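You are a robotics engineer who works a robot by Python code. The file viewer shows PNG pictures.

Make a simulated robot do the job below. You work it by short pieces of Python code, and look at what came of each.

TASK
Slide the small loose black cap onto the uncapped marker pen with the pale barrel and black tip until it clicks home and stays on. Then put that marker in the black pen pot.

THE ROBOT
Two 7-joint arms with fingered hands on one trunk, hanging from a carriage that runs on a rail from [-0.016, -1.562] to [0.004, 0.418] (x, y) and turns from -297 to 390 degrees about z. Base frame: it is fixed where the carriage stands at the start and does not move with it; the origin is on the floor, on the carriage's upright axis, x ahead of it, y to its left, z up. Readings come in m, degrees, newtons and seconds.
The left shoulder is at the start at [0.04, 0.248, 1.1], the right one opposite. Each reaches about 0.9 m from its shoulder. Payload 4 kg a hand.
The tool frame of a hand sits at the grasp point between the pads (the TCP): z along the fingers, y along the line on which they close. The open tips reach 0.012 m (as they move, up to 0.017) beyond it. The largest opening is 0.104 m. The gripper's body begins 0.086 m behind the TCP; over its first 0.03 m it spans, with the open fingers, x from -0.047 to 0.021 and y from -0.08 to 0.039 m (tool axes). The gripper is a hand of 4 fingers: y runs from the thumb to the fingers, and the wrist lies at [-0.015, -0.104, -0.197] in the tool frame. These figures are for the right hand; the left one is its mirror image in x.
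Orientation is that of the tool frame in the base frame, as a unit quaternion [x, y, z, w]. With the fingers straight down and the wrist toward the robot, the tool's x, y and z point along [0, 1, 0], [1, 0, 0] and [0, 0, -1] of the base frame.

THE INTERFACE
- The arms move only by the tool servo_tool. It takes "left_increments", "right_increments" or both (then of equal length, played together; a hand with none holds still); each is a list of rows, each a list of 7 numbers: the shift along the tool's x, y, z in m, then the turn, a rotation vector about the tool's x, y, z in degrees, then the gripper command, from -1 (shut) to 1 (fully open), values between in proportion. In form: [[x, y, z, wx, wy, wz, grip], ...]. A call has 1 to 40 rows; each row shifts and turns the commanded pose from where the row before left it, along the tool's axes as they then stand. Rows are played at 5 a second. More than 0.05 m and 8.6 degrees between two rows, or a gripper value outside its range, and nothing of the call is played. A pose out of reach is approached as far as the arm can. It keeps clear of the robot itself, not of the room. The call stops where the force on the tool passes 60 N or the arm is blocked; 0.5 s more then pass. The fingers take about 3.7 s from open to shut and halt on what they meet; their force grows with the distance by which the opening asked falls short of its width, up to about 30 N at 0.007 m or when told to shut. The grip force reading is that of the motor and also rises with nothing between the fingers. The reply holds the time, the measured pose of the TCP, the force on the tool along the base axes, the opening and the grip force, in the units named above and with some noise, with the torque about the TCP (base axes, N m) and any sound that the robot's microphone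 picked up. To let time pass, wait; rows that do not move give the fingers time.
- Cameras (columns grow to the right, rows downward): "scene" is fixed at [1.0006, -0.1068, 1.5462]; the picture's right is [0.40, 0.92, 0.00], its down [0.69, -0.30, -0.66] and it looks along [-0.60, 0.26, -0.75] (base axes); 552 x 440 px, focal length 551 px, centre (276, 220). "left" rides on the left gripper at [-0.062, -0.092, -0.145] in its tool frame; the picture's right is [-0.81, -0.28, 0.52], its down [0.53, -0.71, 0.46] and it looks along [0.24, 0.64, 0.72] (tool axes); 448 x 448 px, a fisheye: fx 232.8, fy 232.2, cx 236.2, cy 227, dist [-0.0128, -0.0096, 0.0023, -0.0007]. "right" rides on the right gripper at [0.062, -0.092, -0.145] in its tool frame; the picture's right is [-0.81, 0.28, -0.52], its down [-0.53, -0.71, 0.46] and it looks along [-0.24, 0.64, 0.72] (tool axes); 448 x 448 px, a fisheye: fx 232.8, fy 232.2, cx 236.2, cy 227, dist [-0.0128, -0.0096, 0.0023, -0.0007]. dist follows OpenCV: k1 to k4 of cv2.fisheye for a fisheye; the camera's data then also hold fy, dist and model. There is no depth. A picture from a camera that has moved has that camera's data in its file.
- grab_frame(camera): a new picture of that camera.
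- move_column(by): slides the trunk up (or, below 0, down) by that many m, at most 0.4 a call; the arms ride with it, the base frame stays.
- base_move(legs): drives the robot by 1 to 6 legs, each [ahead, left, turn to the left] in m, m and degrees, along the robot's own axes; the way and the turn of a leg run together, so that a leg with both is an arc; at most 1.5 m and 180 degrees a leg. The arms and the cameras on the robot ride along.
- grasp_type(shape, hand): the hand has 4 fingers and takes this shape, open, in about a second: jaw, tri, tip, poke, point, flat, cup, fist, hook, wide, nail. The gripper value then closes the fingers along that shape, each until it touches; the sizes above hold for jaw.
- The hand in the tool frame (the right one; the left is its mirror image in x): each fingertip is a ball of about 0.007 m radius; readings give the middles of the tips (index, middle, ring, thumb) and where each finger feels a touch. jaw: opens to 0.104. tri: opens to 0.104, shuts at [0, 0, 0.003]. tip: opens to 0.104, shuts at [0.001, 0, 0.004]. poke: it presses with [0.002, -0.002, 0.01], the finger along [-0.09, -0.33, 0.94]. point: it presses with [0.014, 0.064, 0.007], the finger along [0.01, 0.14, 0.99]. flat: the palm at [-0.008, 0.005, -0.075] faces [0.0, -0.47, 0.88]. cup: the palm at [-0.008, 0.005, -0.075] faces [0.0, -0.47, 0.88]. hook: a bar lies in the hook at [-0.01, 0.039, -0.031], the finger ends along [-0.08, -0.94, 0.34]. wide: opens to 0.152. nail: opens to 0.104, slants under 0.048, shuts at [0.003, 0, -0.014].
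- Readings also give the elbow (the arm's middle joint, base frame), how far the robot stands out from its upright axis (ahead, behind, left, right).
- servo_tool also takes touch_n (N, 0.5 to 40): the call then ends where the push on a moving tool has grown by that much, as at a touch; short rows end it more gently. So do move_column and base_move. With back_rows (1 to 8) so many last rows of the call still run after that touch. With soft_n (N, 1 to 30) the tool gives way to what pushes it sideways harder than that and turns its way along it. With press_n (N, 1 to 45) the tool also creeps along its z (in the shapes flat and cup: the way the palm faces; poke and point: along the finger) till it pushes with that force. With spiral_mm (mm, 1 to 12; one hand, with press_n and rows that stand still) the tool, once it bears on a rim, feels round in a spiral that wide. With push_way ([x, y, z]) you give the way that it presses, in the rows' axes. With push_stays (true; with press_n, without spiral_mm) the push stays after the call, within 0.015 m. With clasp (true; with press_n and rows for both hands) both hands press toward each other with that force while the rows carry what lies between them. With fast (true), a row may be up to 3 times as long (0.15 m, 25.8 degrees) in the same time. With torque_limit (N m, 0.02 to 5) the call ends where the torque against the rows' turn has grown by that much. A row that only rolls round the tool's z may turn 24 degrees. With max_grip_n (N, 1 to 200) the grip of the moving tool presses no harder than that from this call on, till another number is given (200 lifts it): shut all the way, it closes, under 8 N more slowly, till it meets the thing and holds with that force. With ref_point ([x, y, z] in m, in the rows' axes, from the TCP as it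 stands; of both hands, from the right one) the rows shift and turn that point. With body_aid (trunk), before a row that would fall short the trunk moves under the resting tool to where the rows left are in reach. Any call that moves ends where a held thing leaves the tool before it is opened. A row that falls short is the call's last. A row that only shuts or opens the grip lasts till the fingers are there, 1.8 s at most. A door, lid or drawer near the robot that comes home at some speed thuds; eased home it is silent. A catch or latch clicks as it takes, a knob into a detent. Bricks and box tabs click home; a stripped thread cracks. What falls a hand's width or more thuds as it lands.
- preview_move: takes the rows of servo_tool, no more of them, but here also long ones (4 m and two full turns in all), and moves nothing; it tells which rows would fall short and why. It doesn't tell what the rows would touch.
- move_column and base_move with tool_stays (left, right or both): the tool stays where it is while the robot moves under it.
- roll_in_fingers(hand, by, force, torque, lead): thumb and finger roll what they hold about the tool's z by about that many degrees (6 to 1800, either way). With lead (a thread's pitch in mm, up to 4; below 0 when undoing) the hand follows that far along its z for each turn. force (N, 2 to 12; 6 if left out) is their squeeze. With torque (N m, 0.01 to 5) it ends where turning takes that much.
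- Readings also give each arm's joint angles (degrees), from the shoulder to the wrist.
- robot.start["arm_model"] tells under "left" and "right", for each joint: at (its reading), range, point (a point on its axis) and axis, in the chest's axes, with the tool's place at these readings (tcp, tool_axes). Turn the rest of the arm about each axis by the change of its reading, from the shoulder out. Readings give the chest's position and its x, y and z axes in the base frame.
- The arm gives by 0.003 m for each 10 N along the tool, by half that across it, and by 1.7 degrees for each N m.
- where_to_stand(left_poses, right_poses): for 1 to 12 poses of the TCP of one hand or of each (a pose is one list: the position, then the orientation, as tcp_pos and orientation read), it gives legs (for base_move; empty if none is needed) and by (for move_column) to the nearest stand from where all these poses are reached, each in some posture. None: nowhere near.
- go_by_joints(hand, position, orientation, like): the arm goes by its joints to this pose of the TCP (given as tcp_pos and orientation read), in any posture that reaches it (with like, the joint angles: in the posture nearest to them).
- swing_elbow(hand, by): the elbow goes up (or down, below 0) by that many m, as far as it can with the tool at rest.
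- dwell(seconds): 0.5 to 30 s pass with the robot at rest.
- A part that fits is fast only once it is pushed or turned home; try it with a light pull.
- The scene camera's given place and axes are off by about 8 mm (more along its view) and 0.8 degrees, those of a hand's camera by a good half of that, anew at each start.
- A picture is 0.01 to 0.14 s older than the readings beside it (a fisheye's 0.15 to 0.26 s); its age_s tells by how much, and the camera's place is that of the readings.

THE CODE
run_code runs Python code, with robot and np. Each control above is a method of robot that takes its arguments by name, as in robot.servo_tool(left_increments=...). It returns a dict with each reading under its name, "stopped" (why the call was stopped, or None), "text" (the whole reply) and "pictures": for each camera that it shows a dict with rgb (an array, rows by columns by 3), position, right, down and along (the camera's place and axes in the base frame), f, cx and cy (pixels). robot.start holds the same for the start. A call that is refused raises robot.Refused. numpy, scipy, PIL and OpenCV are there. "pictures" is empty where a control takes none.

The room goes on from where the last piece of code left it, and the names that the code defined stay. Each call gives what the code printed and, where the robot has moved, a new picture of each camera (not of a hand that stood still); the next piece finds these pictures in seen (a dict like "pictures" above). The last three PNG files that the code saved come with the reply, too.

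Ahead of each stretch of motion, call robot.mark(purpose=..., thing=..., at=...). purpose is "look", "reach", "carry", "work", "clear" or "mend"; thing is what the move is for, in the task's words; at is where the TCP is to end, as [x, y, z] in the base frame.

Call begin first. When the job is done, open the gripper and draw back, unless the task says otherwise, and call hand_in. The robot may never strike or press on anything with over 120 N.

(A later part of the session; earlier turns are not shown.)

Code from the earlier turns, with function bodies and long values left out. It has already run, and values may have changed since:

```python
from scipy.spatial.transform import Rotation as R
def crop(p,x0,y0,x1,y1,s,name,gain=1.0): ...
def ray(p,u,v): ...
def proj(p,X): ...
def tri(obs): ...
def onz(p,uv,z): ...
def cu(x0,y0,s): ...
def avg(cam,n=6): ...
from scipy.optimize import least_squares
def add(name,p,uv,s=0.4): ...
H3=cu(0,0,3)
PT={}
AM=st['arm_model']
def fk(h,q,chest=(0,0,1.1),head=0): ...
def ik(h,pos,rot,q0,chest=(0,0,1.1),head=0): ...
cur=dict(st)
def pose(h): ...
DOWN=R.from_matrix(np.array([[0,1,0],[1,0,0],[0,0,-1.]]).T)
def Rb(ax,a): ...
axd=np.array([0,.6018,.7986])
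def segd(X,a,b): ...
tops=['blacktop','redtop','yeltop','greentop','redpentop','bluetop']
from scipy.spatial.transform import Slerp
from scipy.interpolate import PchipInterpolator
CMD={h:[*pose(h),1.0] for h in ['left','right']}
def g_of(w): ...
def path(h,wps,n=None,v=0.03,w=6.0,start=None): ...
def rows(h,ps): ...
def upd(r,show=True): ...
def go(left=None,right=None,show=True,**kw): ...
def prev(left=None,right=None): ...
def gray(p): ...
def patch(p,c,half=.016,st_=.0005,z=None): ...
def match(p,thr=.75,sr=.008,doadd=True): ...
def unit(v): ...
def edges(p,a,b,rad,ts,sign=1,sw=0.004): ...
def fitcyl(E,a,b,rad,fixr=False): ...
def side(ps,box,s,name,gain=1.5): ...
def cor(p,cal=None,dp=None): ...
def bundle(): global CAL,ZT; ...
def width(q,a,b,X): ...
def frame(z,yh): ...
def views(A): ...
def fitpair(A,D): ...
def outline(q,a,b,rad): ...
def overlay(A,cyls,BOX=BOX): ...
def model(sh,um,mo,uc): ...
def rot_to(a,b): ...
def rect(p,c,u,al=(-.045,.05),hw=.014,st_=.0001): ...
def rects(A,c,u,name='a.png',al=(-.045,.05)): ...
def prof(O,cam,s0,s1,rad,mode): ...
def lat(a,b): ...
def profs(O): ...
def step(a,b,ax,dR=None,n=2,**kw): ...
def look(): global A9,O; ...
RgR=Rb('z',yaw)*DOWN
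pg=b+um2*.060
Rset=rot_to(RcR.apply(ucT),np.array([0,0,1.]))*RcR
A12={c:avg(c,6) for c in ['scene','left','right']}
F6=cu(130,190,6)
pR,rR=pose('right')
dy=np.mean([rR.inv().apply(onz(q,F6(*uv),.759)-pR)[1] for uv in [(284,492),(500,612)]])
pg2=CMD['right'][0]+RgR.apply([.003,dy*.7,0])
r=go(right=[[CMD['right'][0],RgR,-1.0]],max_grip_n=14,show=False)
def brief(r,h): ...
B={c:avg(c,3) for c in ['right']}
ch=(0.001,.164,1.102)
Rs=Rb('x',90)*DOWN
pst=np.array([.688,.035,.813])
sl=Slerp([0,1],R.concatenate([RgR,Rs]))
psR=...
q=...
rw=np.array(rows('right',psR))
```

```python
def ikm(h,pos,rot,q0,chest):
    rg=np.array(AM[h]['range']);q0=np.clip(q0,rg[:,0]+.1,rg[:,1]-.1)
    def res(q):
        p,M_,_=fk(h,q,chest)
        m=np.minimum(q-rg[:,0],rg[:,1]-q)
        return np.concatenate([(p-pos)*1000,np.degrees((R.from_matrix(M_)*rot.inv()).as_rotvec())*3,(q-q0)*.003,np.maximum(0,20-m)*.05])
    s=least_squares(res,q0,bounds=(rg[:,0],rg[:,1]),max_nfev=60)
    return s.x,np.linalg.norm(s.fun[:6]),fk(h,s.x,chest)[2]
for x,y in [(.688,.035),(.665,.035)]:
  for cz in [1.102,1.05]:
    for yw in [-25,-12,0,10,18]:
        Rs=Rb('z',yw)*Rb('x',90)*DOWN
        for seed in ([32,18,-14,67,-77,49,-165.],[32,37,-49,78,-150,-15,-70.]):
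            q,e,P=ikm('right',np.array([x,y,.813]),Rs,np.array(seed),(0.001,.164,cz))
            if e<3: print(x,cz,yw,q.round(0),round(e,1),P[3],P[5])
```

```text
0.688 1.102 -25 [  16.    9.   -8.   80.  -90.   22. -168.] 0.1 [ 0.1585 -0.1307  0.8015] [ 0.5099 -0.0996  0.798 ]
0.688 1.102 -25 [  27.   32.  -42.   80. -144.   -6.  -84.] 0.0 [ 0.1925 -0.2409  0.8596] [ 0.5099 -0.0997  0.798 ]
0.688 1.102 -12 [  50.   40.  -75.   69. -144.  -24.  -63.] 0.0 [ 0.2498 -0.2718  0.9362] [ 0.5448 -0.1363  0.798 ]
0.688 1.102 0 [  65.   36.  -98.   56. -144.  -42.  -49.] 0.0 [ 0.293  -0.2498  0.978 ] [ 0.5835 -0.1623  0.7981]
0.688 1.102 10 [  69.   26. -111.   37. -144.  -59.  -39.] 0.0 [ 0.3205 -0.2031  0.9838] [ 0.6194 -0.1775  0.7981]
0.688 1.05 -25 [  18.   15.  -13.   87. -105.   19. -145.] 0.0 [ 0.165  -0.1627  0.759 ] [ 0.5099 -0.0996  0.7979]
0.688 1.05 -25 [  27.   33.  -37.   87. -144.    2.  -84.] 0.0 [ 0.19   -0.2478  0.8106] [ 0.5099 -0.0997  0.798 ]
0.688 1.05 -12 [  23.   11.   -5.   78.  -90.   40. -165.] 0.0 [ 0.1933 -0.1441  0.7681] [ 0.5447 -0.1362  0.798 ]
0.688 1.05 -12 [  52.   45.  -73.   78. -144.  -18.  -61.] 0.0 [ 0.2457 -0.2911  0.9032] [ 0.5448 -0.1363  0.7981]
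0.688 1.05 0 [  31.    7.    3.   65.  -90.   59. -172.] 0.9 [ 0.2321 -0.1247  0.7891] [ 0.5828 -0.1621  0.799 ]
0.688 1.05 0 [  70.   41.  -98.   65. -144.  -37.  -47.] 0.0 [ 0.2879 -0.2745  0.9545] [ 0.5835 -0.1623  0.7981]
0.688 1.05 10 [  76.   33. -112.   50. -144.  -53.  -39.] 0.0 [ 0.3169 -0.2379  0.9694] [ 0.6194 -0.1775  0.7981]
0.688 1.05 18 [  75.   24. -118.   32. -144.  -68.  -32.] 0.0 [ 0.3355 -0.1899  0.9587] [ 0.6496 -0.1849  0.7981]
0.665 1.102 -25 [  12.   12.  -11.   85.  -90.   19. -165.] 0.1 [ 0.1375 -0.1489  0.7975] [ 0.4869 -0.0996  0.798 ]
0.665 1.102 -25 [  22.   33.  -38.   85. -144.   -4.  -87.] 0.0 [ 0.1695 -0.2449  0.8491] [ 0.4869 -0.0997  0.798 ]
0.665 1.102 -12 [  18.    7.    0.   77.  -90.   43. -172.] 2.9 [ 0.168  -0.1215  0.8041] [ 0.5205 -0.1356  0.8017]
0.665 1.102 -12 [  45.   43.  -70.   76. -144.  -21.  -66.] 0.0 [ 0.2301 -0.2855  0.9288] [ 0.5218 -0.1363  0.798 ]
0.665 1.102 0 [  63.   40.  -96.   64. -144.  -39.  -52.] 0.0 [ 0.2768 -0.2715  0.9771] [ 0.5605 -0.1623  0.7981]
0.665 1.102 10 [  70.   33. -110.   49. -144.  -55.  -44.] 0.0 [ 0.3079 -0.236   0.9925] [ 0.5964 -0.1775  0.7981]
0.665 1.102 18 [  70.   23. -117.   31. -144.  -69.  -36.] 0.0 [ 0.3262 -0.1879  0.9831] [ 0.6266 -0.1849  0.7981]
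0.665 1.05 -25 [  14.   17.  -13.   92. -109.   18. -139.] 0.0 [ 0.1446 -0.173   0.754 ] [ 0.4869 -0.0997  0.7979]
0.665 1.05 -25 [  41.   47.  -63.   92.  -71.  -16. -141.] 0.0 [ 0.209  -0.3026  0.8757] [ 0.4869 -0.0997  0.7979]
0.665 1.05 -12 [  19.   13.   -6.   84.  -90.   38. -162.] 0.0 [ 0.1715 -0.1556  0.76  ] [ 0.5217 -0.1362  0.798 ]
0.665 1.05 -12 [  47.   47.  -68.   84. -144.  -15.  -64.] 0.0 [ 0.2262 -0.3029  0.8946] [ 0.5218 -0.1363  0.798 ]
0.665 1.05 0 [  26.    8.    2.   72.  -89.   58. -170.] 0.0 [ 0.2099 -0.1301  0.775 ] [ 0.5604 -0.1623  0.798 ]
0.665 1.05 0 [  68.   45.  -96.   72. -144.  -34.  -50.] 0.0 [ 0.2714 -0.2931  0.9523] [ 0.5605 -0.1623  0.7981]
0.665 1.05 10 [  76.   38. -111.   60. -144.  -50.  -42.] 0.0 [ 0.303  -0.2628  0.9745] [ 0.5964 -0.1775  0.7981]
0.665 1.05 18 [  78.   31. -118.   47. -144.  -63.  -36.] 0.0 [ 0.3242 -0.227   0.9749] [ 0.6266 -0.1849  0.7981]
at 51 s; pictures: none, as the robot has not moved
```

```python
PENS=[(PT[n],np.array([*(PT['potbot'][:2]+.45*(PT[n][:2]-PT['potbot'][:2])),.755])) for n in tops]
OBST=np.array([a+(b-a)*t for a,b in PENS for t in np.linspace(0,.5,6)]+[[PT['potrim'][0]+.042*np.cos(t),PT['potrim'][1]+.042*np.sin(t),z] for t in np.linspace(0,6.28,24) for z in (.76,.8,.845)])
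def segD(X,a,b):
    t=np.clip((X-a)@(b-a)/((b-a)@(b-a)),0,1);return np.linalg.norm(X-a-t[:,None]*(b-a),axis=1).min()
def clear(h,p,r_,P):
    sx=1 if h=='right' else -1;T=lambda v:p+r_.apply(np.array(v)*[sx,1,1])
    parts=[(P[3],P[5],.045),(P[5],P[5]+1e-4,.055),(P[5],T([-.015,-.053,-.13]),.04),(T([-.015,-.053,-.13]),T([-.013,.01,-.075]),.035),(T([0,-.035,-.08]),T([0,-.04,-.02]),.015),(T([.062,-.097,-.152]),T([0,-.075,-.155]),.018)]
    return min(segD(OBST,a,b)-rad for a,b,rad in parts)
Rs=Rb('z',-3)*Rb('x',90)*DOWN;pst=np.array([.692,.03,.813])
qa=np.array(cur['right_joint angles'])
W=[qa]
W.append(ikm('right',CMD['right'][0]+[0,-.005,.045],RgR,qa,ch)[0])
W.append(ikm('right',np.array([.705,.16,.885]),Rb('z',-14)*Rb('x',15)*DOWN,np.array([85,15,-86,72,-126,66,-104.]),ch)[0])
W.append(ikm('right',np.array([.735,.035,.895]),Rb('z',-20)*Rb('x',45)*DOWN,np.array([76,38,-82,76,-120,32,-100.]),ch)[0])
best=None
for yw in range(-34,-15,3):
    for ph in range(62,80,3):
        q,e,P=ik('right',np.array([.74,.005,.87]),Rb('z',yw)*Rb('x',ph)*DOWN,np.array([70,42,-85,70,-125,0,-85.]),ch)
        c=abs(q[5])+.1*abs(q[4]+125)
        if e<1 and (best is None or c<best[0]): best=(c,yw,ph,q)
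print(best);W.append(best[3])
W.append(ikm('right',pst+[0,0,.02],Rs,np.array([65,38,-98,58,-140,-40,-52.]),ch)[0])
W=np.array(W);print(W.round(0))
s_=np.concatenate([[0],np.cumsum([max(np.linalg.norm(fk('right',a,ch)[0]-fk('right',b,ch)[0])/.025,np.degrees(R.from_matrix(fk('right',a,ch)[1].T@fk('right',b,ch)[1]).magnitude())/6) for a,b in zip(W,W[1:])])])
n=26;u=np.arange(1,n+1)/n;u=(.45*u+.55*(3*u**2-2*u**3))*s_[-1];QQ=PchipInterpolator(s_,W)(u)
p00,M00,_=fk('right',qa,ch);print(p00-CMD['right'][0])
psR=[]
for i,q in enumerate(QQ):
    p,M_,P=fk('right',q,ch);p=p+(CMD['right'][0]-p00)*max(0,1-u[i]/s_[1]);r_=R.from_matrix(M_);psR.append([p,r_,-1.0])
    if i%2==1: print(i,p,q.round(0),'clear',round(clear('right',p,r_,P),3),'back z',round((p+r_.apply([-.063,0,.003]))[2],3))
psR[-1]=[pst+[0,0,.02],Rs,-1.0]
prev(right=psR+[[pst+[0,0,.01],Rs,-1.],[pst+[0,0,-.003],Rs,-1.]])
rw=np.array(rows('right',psR));print(np.linalg.norm(rw[:,:3],axis=1).max(),np.linalg.norm(rw[:,3:6],axis=1).max())
```

```text
(np.float64(0.9534342159265997), -22, 77, array([  56.1945,   43.7197,  -69.8126,   76.6547, -125.81  ,    0.8724,  -84.3649]))
[[  77.  -14.  -95.   36. -132.   64. -107.]
 [  80.  -11.  -90.   43. -133.   70. -107.]
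 [  84.   17.  -86.   71. -128.   66.  -99.]
 [  76.   41.  -81.   82. -125.   36.  -91.]
 [  56.   44.  -70.   77. -126.    1.  -84.]
 [  66.   39.  -98.   62. -140.  -37.  -53.]]
[-0.0001 -0.0011  0.0005]
1 [0.6815 0.2719 0.7873] [  79.  -13.  -92.   40. -133.   68. -107.] clear 0.097 back z 0.785
3 [0.6836 0.2688 0.8149] [  80.  -10.  -90.   45. -133.   70. -107.] clear 0.101 back z 0.811
5 [0.6899 0.2507 0.8419] [  82.   -2.  -88.   54. -132.   69. -105.] clear 0.097 back z 0.834
7 [0.6971 0.2073 0.8683] [  84.    8.  -87.   65. -130.   68. -102.] clear 0.097 back z 0.854
9 [0.7081 0.1471 0.8878] [  84.   19.  -86.   73. -128.   65.  -99.] clear 0.101 back z 0.867
11 [0.7246 0.0784 0.8913] [  82.   31.  -84.   78. -126.   55.  -95.] clear 0.083 back z 0.86
13 [0.7335 0.0356 0.8934] [  77.   40.  -81.   82. -125.   40.  -92.] clear 0.063 back z 0.849
15 [0.7358 0.036  0.8854] [  70.   42.  -77.   82. -125.   27.  -89.] clear 0.046 back z 0.833
17 [0.7343 0.0217 0.8592] [  61.   43.  -72.   79. -125.   14.  -87.] clear 0.046 back z 0.801
19 [0.7399 0.0051 0.8697] [  56.   44.  -70.   77. -126.    1.  -84.] clear 0.069 back z 0.808
21 [0.7369 0.0078 0.8745] [  58.   43.  -76.   72. -129.  -13.  -76.] clear 0.073 back z 0.812
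23 [0.7152 0.0226 0.8497] [  62.   41.  -87.   66. -135.  -27.  -63.] clear 0.065 back z 0.787
25 [0.692 0.03  0.833] [  66.   39.  -98.   62. -140.  -37.  -53.] clear 0.045 back z 0.77
every row is in reach
right fingertips at the last pose, as now bent (base frame): [[0.706, 0.034, 0.819], [0.707, 0.033, 0.801], [0.684, -0.03, 0.785], [0.679, 0.033, 0.809]]
0.03589507766826811 7.130402022670428
at 51 s; pictures: scene
```

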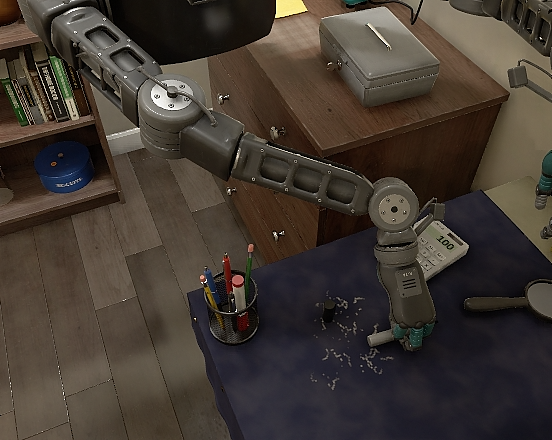

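```python
Wp=np.array([CMD['right'][0],CMD['right'][0]+[0,-.005,.045],[.705,.16,.885],[.733,.04,.895],[.738,.015,.872],pst+[0,0,.02]])
PP=PchipInterpolator(s_,Wp)(u)
psR=[[PP[i],psR[i][1],-1.0] for i in range(n)]
print(min(clear('right',a[0],a[1],ik('right',a[0],a[1],q,ch)[2]) for a,q in list(zip(psR,QQ))[10:]))
RcL=Rb('z',-20)*DOWN;cap=np.array([.606,.174,.791])
psL=[CMD['left']]*10+path('left',[(np.array([.62,.21,.89]),RcL,g_of(.038)),(np.array([cap[0],cap[1],.825]),RcL,g_of(.038))],n=16)
t=robot.preview_move(left_increments=rows('left',psL),right_increments=rows('right',psR))['text'];print(t)
assert t.startswith('every row')
robot.mark(purpose='carry',thing='the uncapped marker pen',at=pst.tolist())
r=go(left=psL,right=psR)
A13={c:avg(c,6) for c in ['scene','left','right']};cur13=dict(cur)
crop(A13['right'],0,0,448,448,3,'a.png',1.8)
crop(A13['left'],170,100,448,380,5,'b.png',1.8)
crop(A13['scene'],180,260,360,420,7,'c.png',1.6)
```

```text
0.04516870967788008
every row is in reach
left fingertips at the last pose, as now bent (base frame): [[0.627, 0.157, 0.821], [0.634, 0.174, 0.821], [0.607, 0.201, 0.88], [0.579, 0.185, 0.822]]
right fingertips at the last pose, as now bent (base frame): [[0.706, 0.033, 0.842], [0.707, 0.032, 0.824], [0.684, -0.031, 0.807], [0.679, 0.033, 0.832]]
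clock: 56.8
left_tcp_pos: [0.6032, 0.1737, 0.8242]
left_orientation: [0.819, 0.573, 0.002, 0.0]
left_wrist_force: [-0.1, 0.7, 0.0]
left_torque: [0.04, -0.01, 0.05]
left_width: 0.0381
left_grip_force: 0.1
left_shape: tri
left_fingertips: [[-0.0091, 0.0271, 0.0059], [0.0086, 0.0272, 0.0036], [0.0243, -0.0066, -0.0557], [-0.0002, -0.0271, 0.0032]]
left_joint angles: [77.6, 26.6, -86.5, 92.5, 50.1, -63.7, 52.9]
left_elbow: [0.339, 0.5322, 1.0399]
right_tcp_pos: [0.6932, 0.0282, 0.8322]
right_orientation: [0.513, 0.485, 0.511, -0.49]
right_wrist_force: [-0.4, -0.5, -0.4]
right_torque: [0.02, -0.02, 0.01]
right_width: 0.0107
right_grip_force: 13.9
right_shape: tri
right_fingertips: [[0.0087, 0.0117, 0.0036], [-0.0097, 0.0127, 0.0031], [-0.0252, -0.0038, -0.0644], [0.0005, -0.0165, 0.0025]]
right_touch: [[0.0097, 0.0073, 0.0028], [-0.0085, 0.0069, 0.0016], -, [0.0014, -0.011, 0.0032]]
right_joint angles: [67.6, 39.0, -100.2, 61.3, -138.0, -38.0, -52.9]
right_elbow: [0.2896, -0.2598, 0.9937]
left joints allow a turn about the tool's z of: [110.0, -120.0]
right joints allow a turn about the tool's z of: [100.0, -40.0]
trunk travel left (down, up): [-0.384, 0.379]
robot x, y, heading: [-0.0016, 0.1671, -0.1]
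stands out: [0.743, 0.094, 0.434, 0.499]
chest position: [-0.0001, 0.1655, 1.1014]
chest axes: [[1.0, 0.0002, -0.0001], [-0.0002, 1.0, 0.0], [0.0001, 0.0, 1.0]]
left off aim [-0.0028 -0.0003 -0.0008] [ 0.13 -0.19 -0.04]
right off aim [ 0.0012 -0.0018 -0.0008] [0.18 0.4  0.19]
at 57 s; pictures: scene, right, left, a.png, b.png, c.png
```

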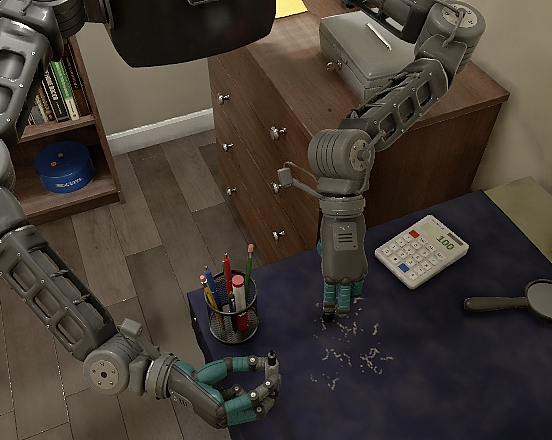

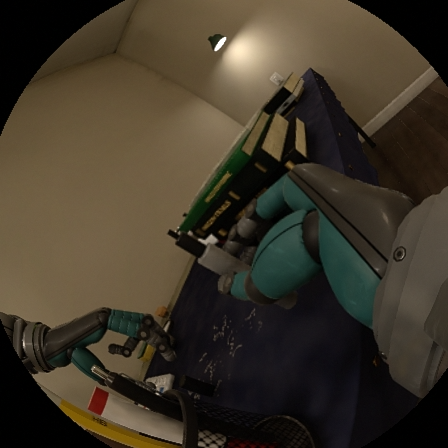

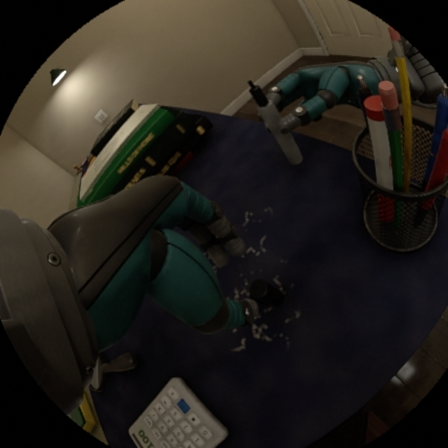

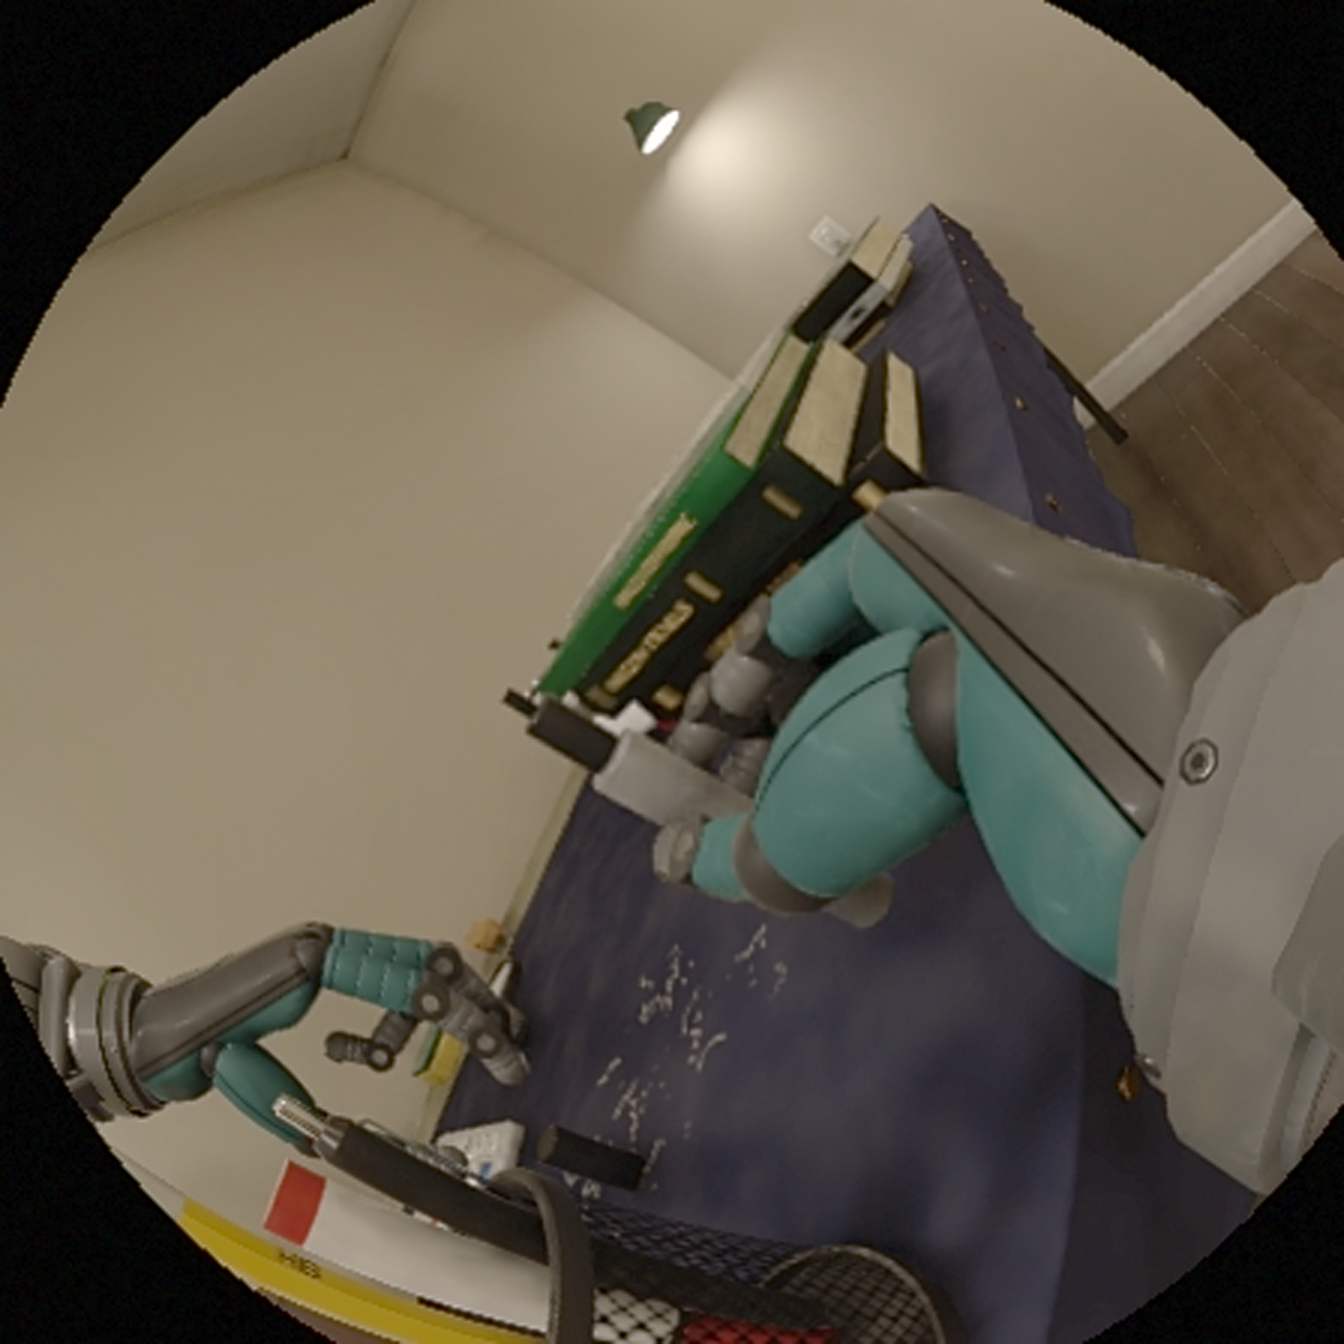

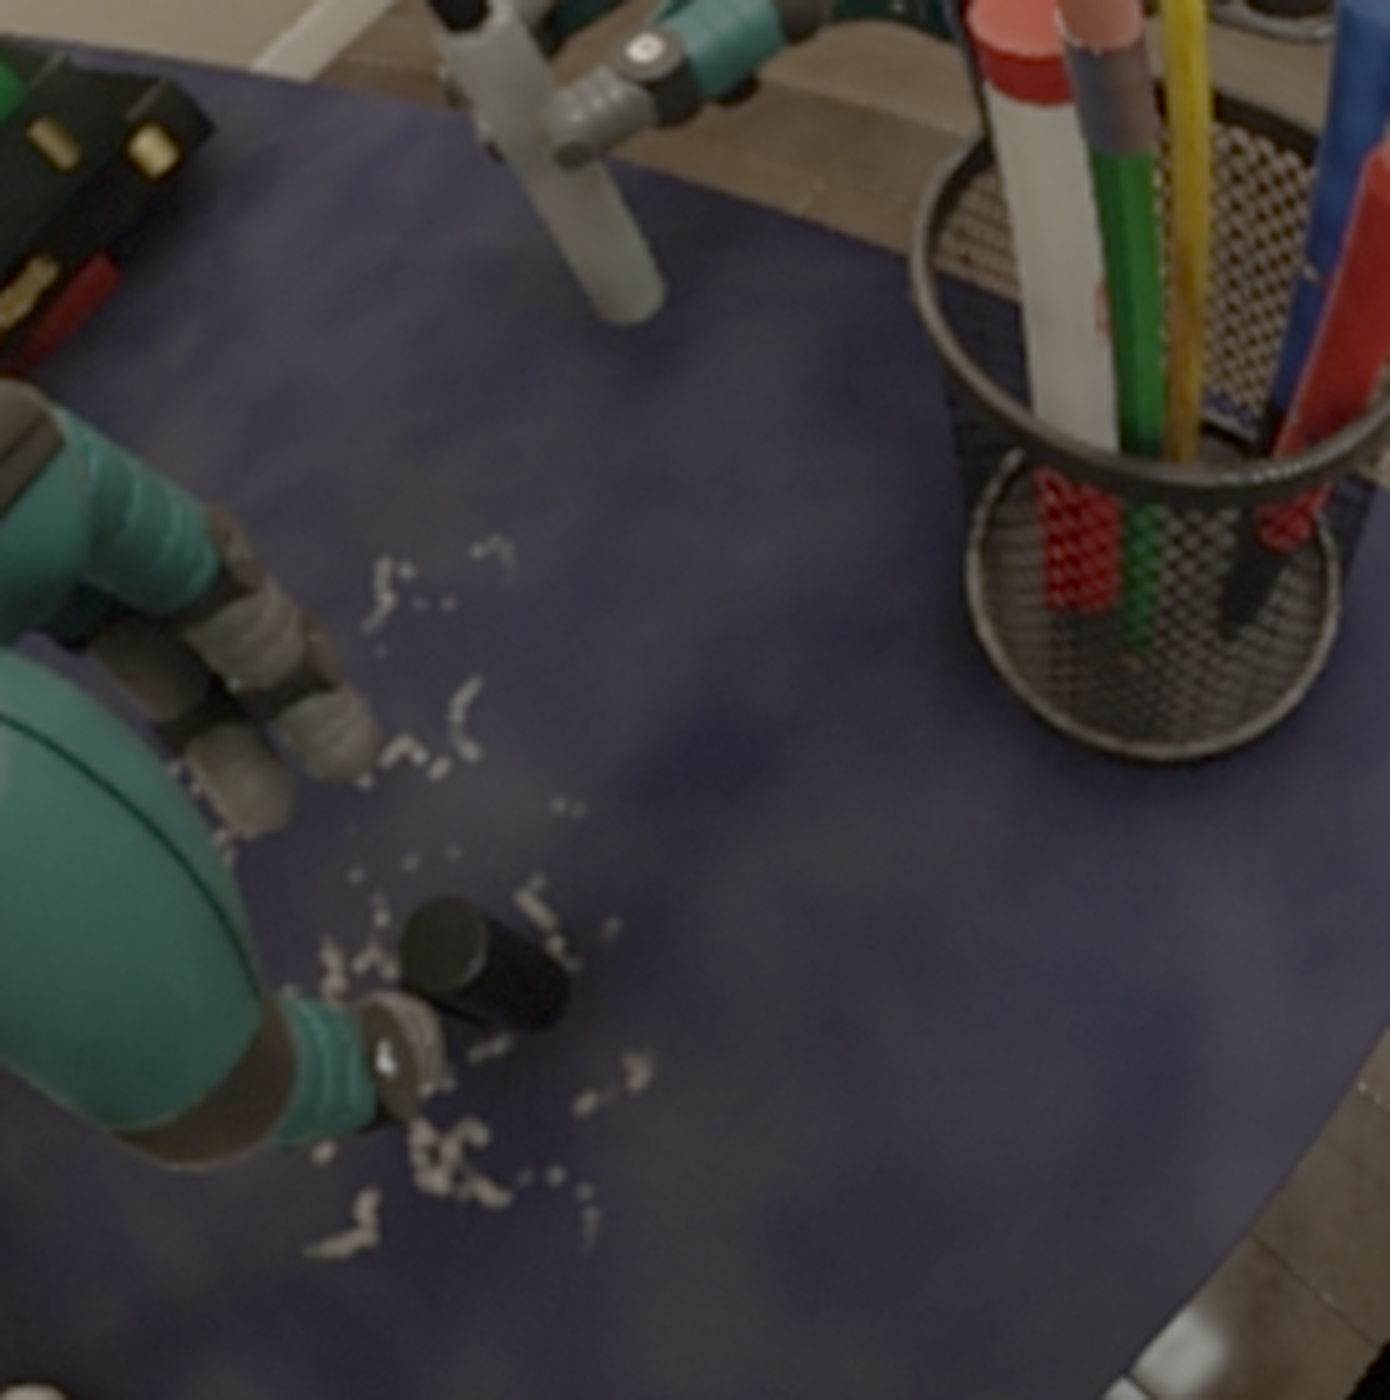

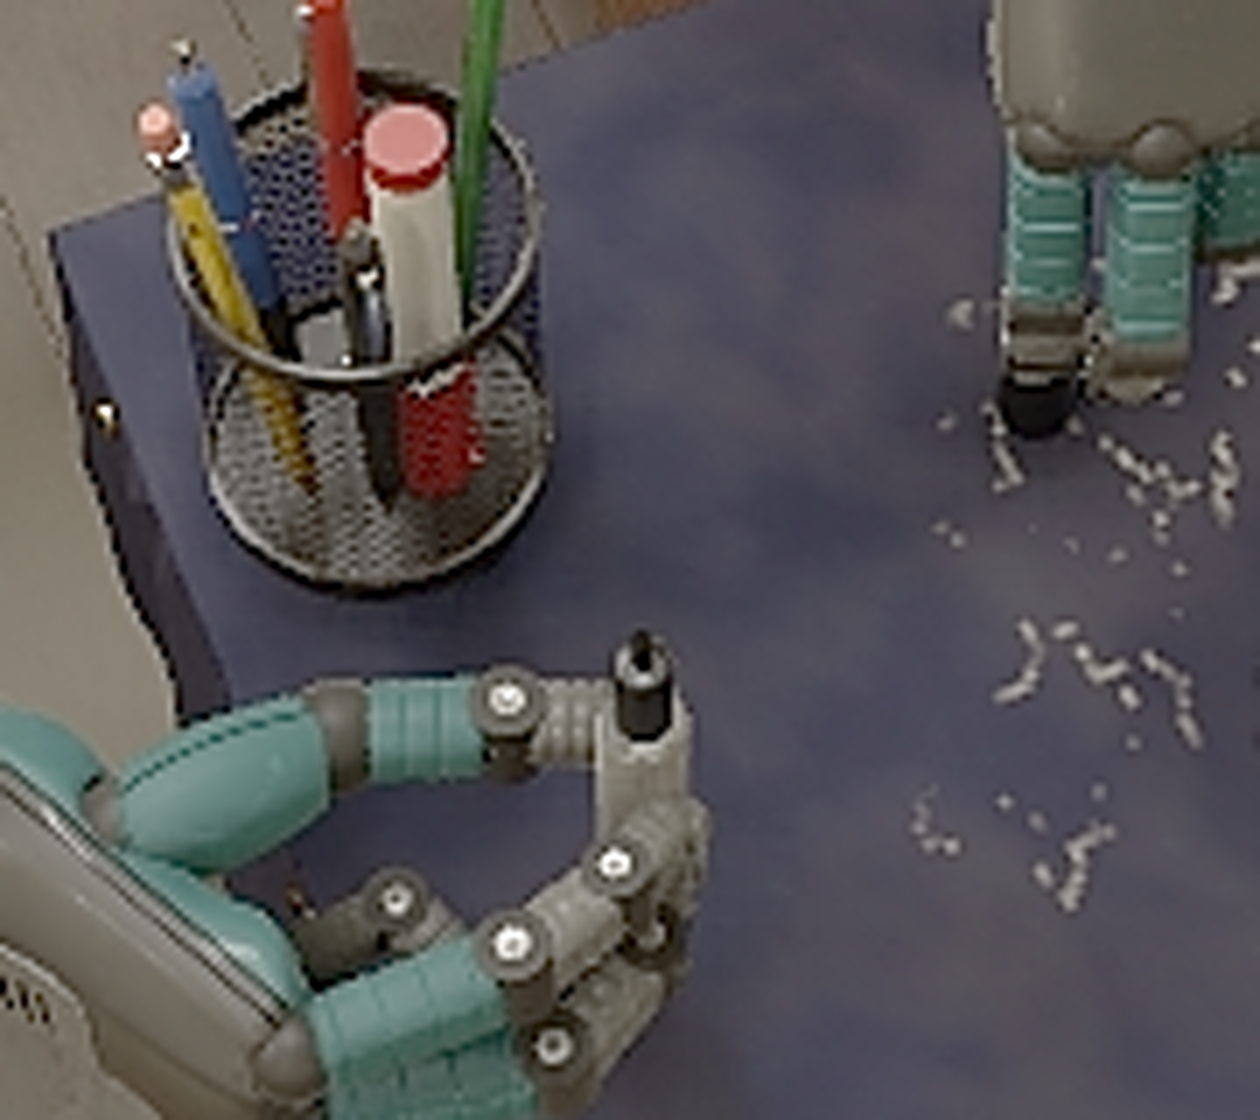

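```python
F7=cu(180,260,7);F5=cu(170,100,5)
Q={c:cor(A13[c]) for c in A13}
tip,e=tri([(Q['scene'],F7(643,637)),(Q['right'],H3(505,696)),(Q['left'],(250,80.5))]);print(tip,e)
back,e=tri([(Q['right'],H3(868,897)),(Q['left'],F5(632,298))]);print(back,e)
u_=unit(tip-back);print(u_,np.linalg.norm(tip-back))
sh=back+u_*.092
E=edges(A13['left'],back,sh,.009,np.linspace(.05,.45,10))+edges(A13['left'],back,sh,.009,np.linspace(.9,.96,3),sign=0,sw=.002)
capT,e=tri([(Q['left'],F5(445,943)),(Q['right'],H3(548,1142))]);pL,rL=pose('left');print('cap',capT,e,rL.inv().apply(capT-pL),rL.inv().apply(onz(Q['left'],F5(445,943),.792)-pL))
overlay(A13,model(sh,u_,capT-[0,0,.042],np.array([0,0,1.])),{'left':(230,70,330,175,10),'right':(155,215,305,325,9),'scene':(245,340,300,410,14)})
```

```text
[0.6909 0.0337 0.8905] [0.0012, 0.0015, 0.0016]
[0.6937 0.0325 0.7711] [0.002, 0.002]
[-0.023   0.0097  0.9997] 0.11950064981282113
cap [0.6038 0.1719 0.7906] [0.0013, 0.0013] [-0.0016  0.0011  0.0336] [-0.0029 -0.0009  0.0322]
at 57 s; pictures: a.png, b.png, c.png
```

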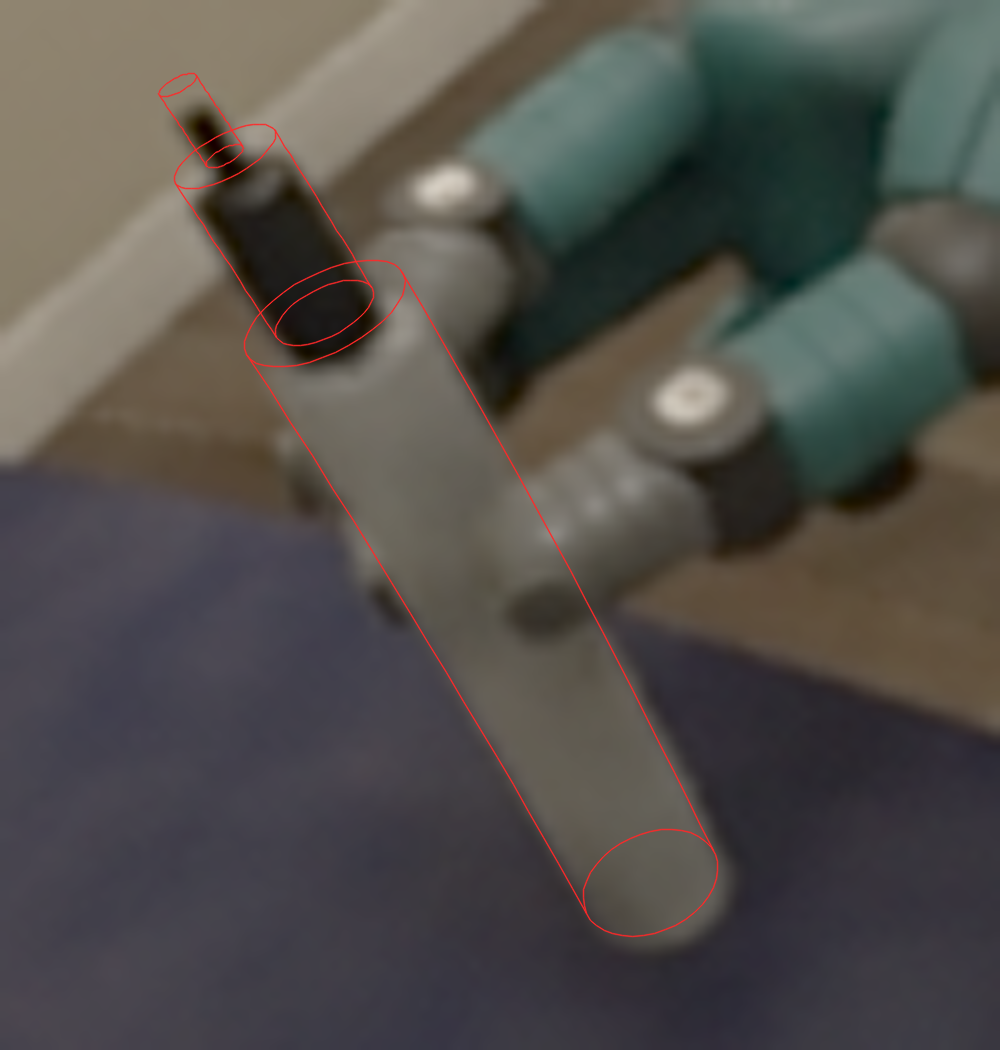

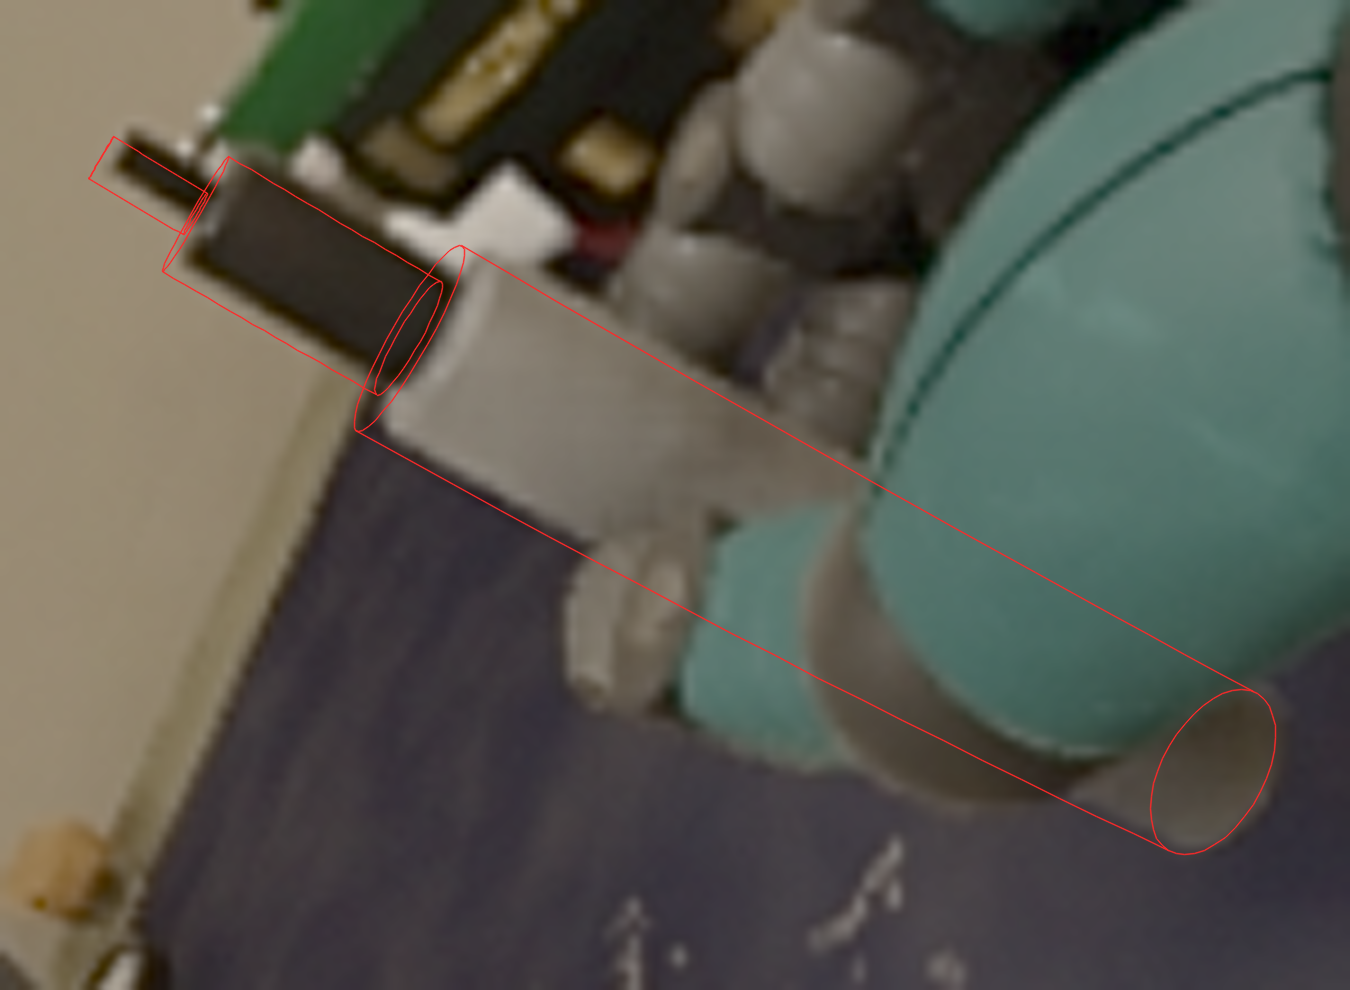

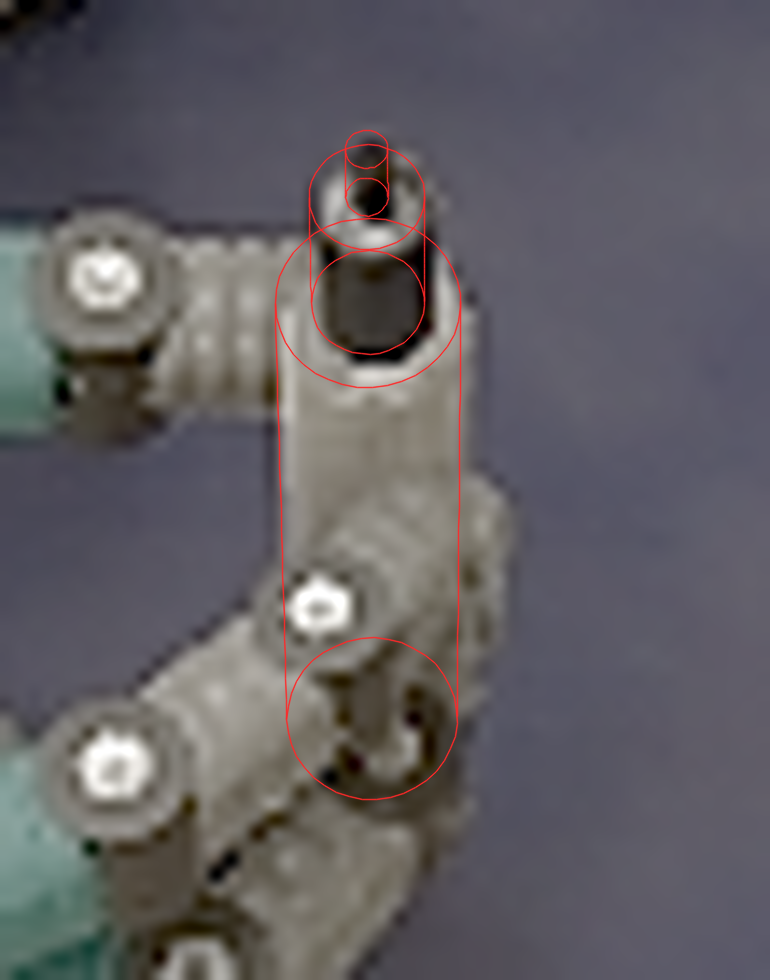

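```python
Rs2=rot_to(u_,np.array([0,0,1.]))*Rs
pcL=CMD['left'][0]+RcL.apply([-.002,-.0008,0]);pcL[2]=.782
pz=CMD['right'][0]-[0,0,.0205]
robot.mark(purpose='carry',thing='the uncapped marker pen',at=pz.tolist())
r=go(left=path('left',[(pcL,RcL,g_of(.029))],n=5),right=path('right',[(pz+[0,0,.005],Rs2,-1)],n=5),show=False)
assert r['stopped'] is None
r=go(right=[[pz+[0,0,z],Rs2,-1.0] for z in np.arange(.0036,-.005,-.0014)],touch_n=1.5,show=False);brief(r,'right')
CMD['right']=[np.array([pz[0],pz[1],cur['right_tcp_pos'][2]]),Rs2,-1.0]
robot.mark(purpose='reach',thing='the small loose black cap',at=pcL.tolist())
r=go(left=[[pcL,RcL,-1.0]],max_grip_n=22,show=False);brief(r,'left');brief(r,'right')
A14={c:avg(c,4) for c in ['scene','left','right']}
crop(A14['right'],120,200,330,420,5,'a.png',1.8)
crop(A14['left'],170,30,400,330,4,'b.png',1.9)
```

```text
left off aim [-0.0015  0.0014 -0.0004] [ 0.13 -0.19 -0.04]
right off aim [ 0.0029 -0.0008 -0.0001] [0.35 0.32 0.07]
right off aim [0.0018 0.0002 0.0051] [0.23 0.21 0.08]
stopped in row 5 (right hand): the force on the tool changed by as much as was asked; the commanded pose now lies on the row's line, as far along as the tool got {'tcp_pos': [0.6938, 0.0302, 0.8128], 'wrist_force': [0.1, 0.3, 1.4], 'width': 0.0106, 'grip_force': 14.1, 'fingertips': [[0.0087, 0.0117, 0.0036], [-0.0097, 0.0127, 0.0031], [-0.0252, -0.0038, -0.0644], [0.0, -0.0161, 0.0023]], 'touch': [[0.008, 0.0063, 0.0027], [-0.0092, 0.0072, 0.0033], None, [0.0005, -0.011, 0.0041]], 'joint angles': [66.0, 36.9, -100.7, 57.7, -137.8, -39.7, -51.8], 'elbow': [0.2941, -0.2533, 0.9853]} []
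left off aim [-0.0016  0.0012 -0.0004] [ 0.13 -0.19 -0.04]
None {'tcp_pos': [0.603, 0.1736, 0.7816], 'wrist_force': [0.5, -0.2, -0.5], 'mean force': [-0.14, -0.12, 0.1], 'width': 0.0094, 'grip_force': 15.3, 'fingertips': [[-0.0083, 0.0094, 0.0045], [0.01, 0.0119, 0.0038], [0.025, -0.0068, -0.061], [0.0005, -0.0123, 0.0017]], 'touch': [[-0.005, 0.0066, 0.0042], [0.0069, 0.0083, 0.003], None, [0.0007, -0.008, 0.0027]], 'joint angles': [73.7, 25.8, -87.9, 90.3, 46.0, -60.5, 53.8], 'elbow': [0.3369, 0.5272, 1.0158]} []
None {'tcp_pos': [0.6937, 0.0302, 0.8127], 'wrist_force': [-0.1, 0.4, 0.7], 'mean force': [0.04, -0.28, 0.68], 'width': 0.0101, 'grip_force': 14.4, 'fingertips': [[0.0087, 0.0117, 0.0036], [-0.0097, 0.0127, 0.0031], [-0.0252, -0.0038, -0.0644], [0.0, -0.0161, 0.0023]], 'touch': [[0.0081, 0.0073, 0.0028], [-0.0087, 0.0071, 0.0029], None, [0.0007, -0.0115, 0.0045]], 'joint angles': [66.0, 36.9, -100.7, 57.7, -137.9, -39.8, -51.8], 'elbow': [0.2941, -0.2533, 0.9853]} []
at 61 s; pictures: scene, right, left, a.png, b.png
```

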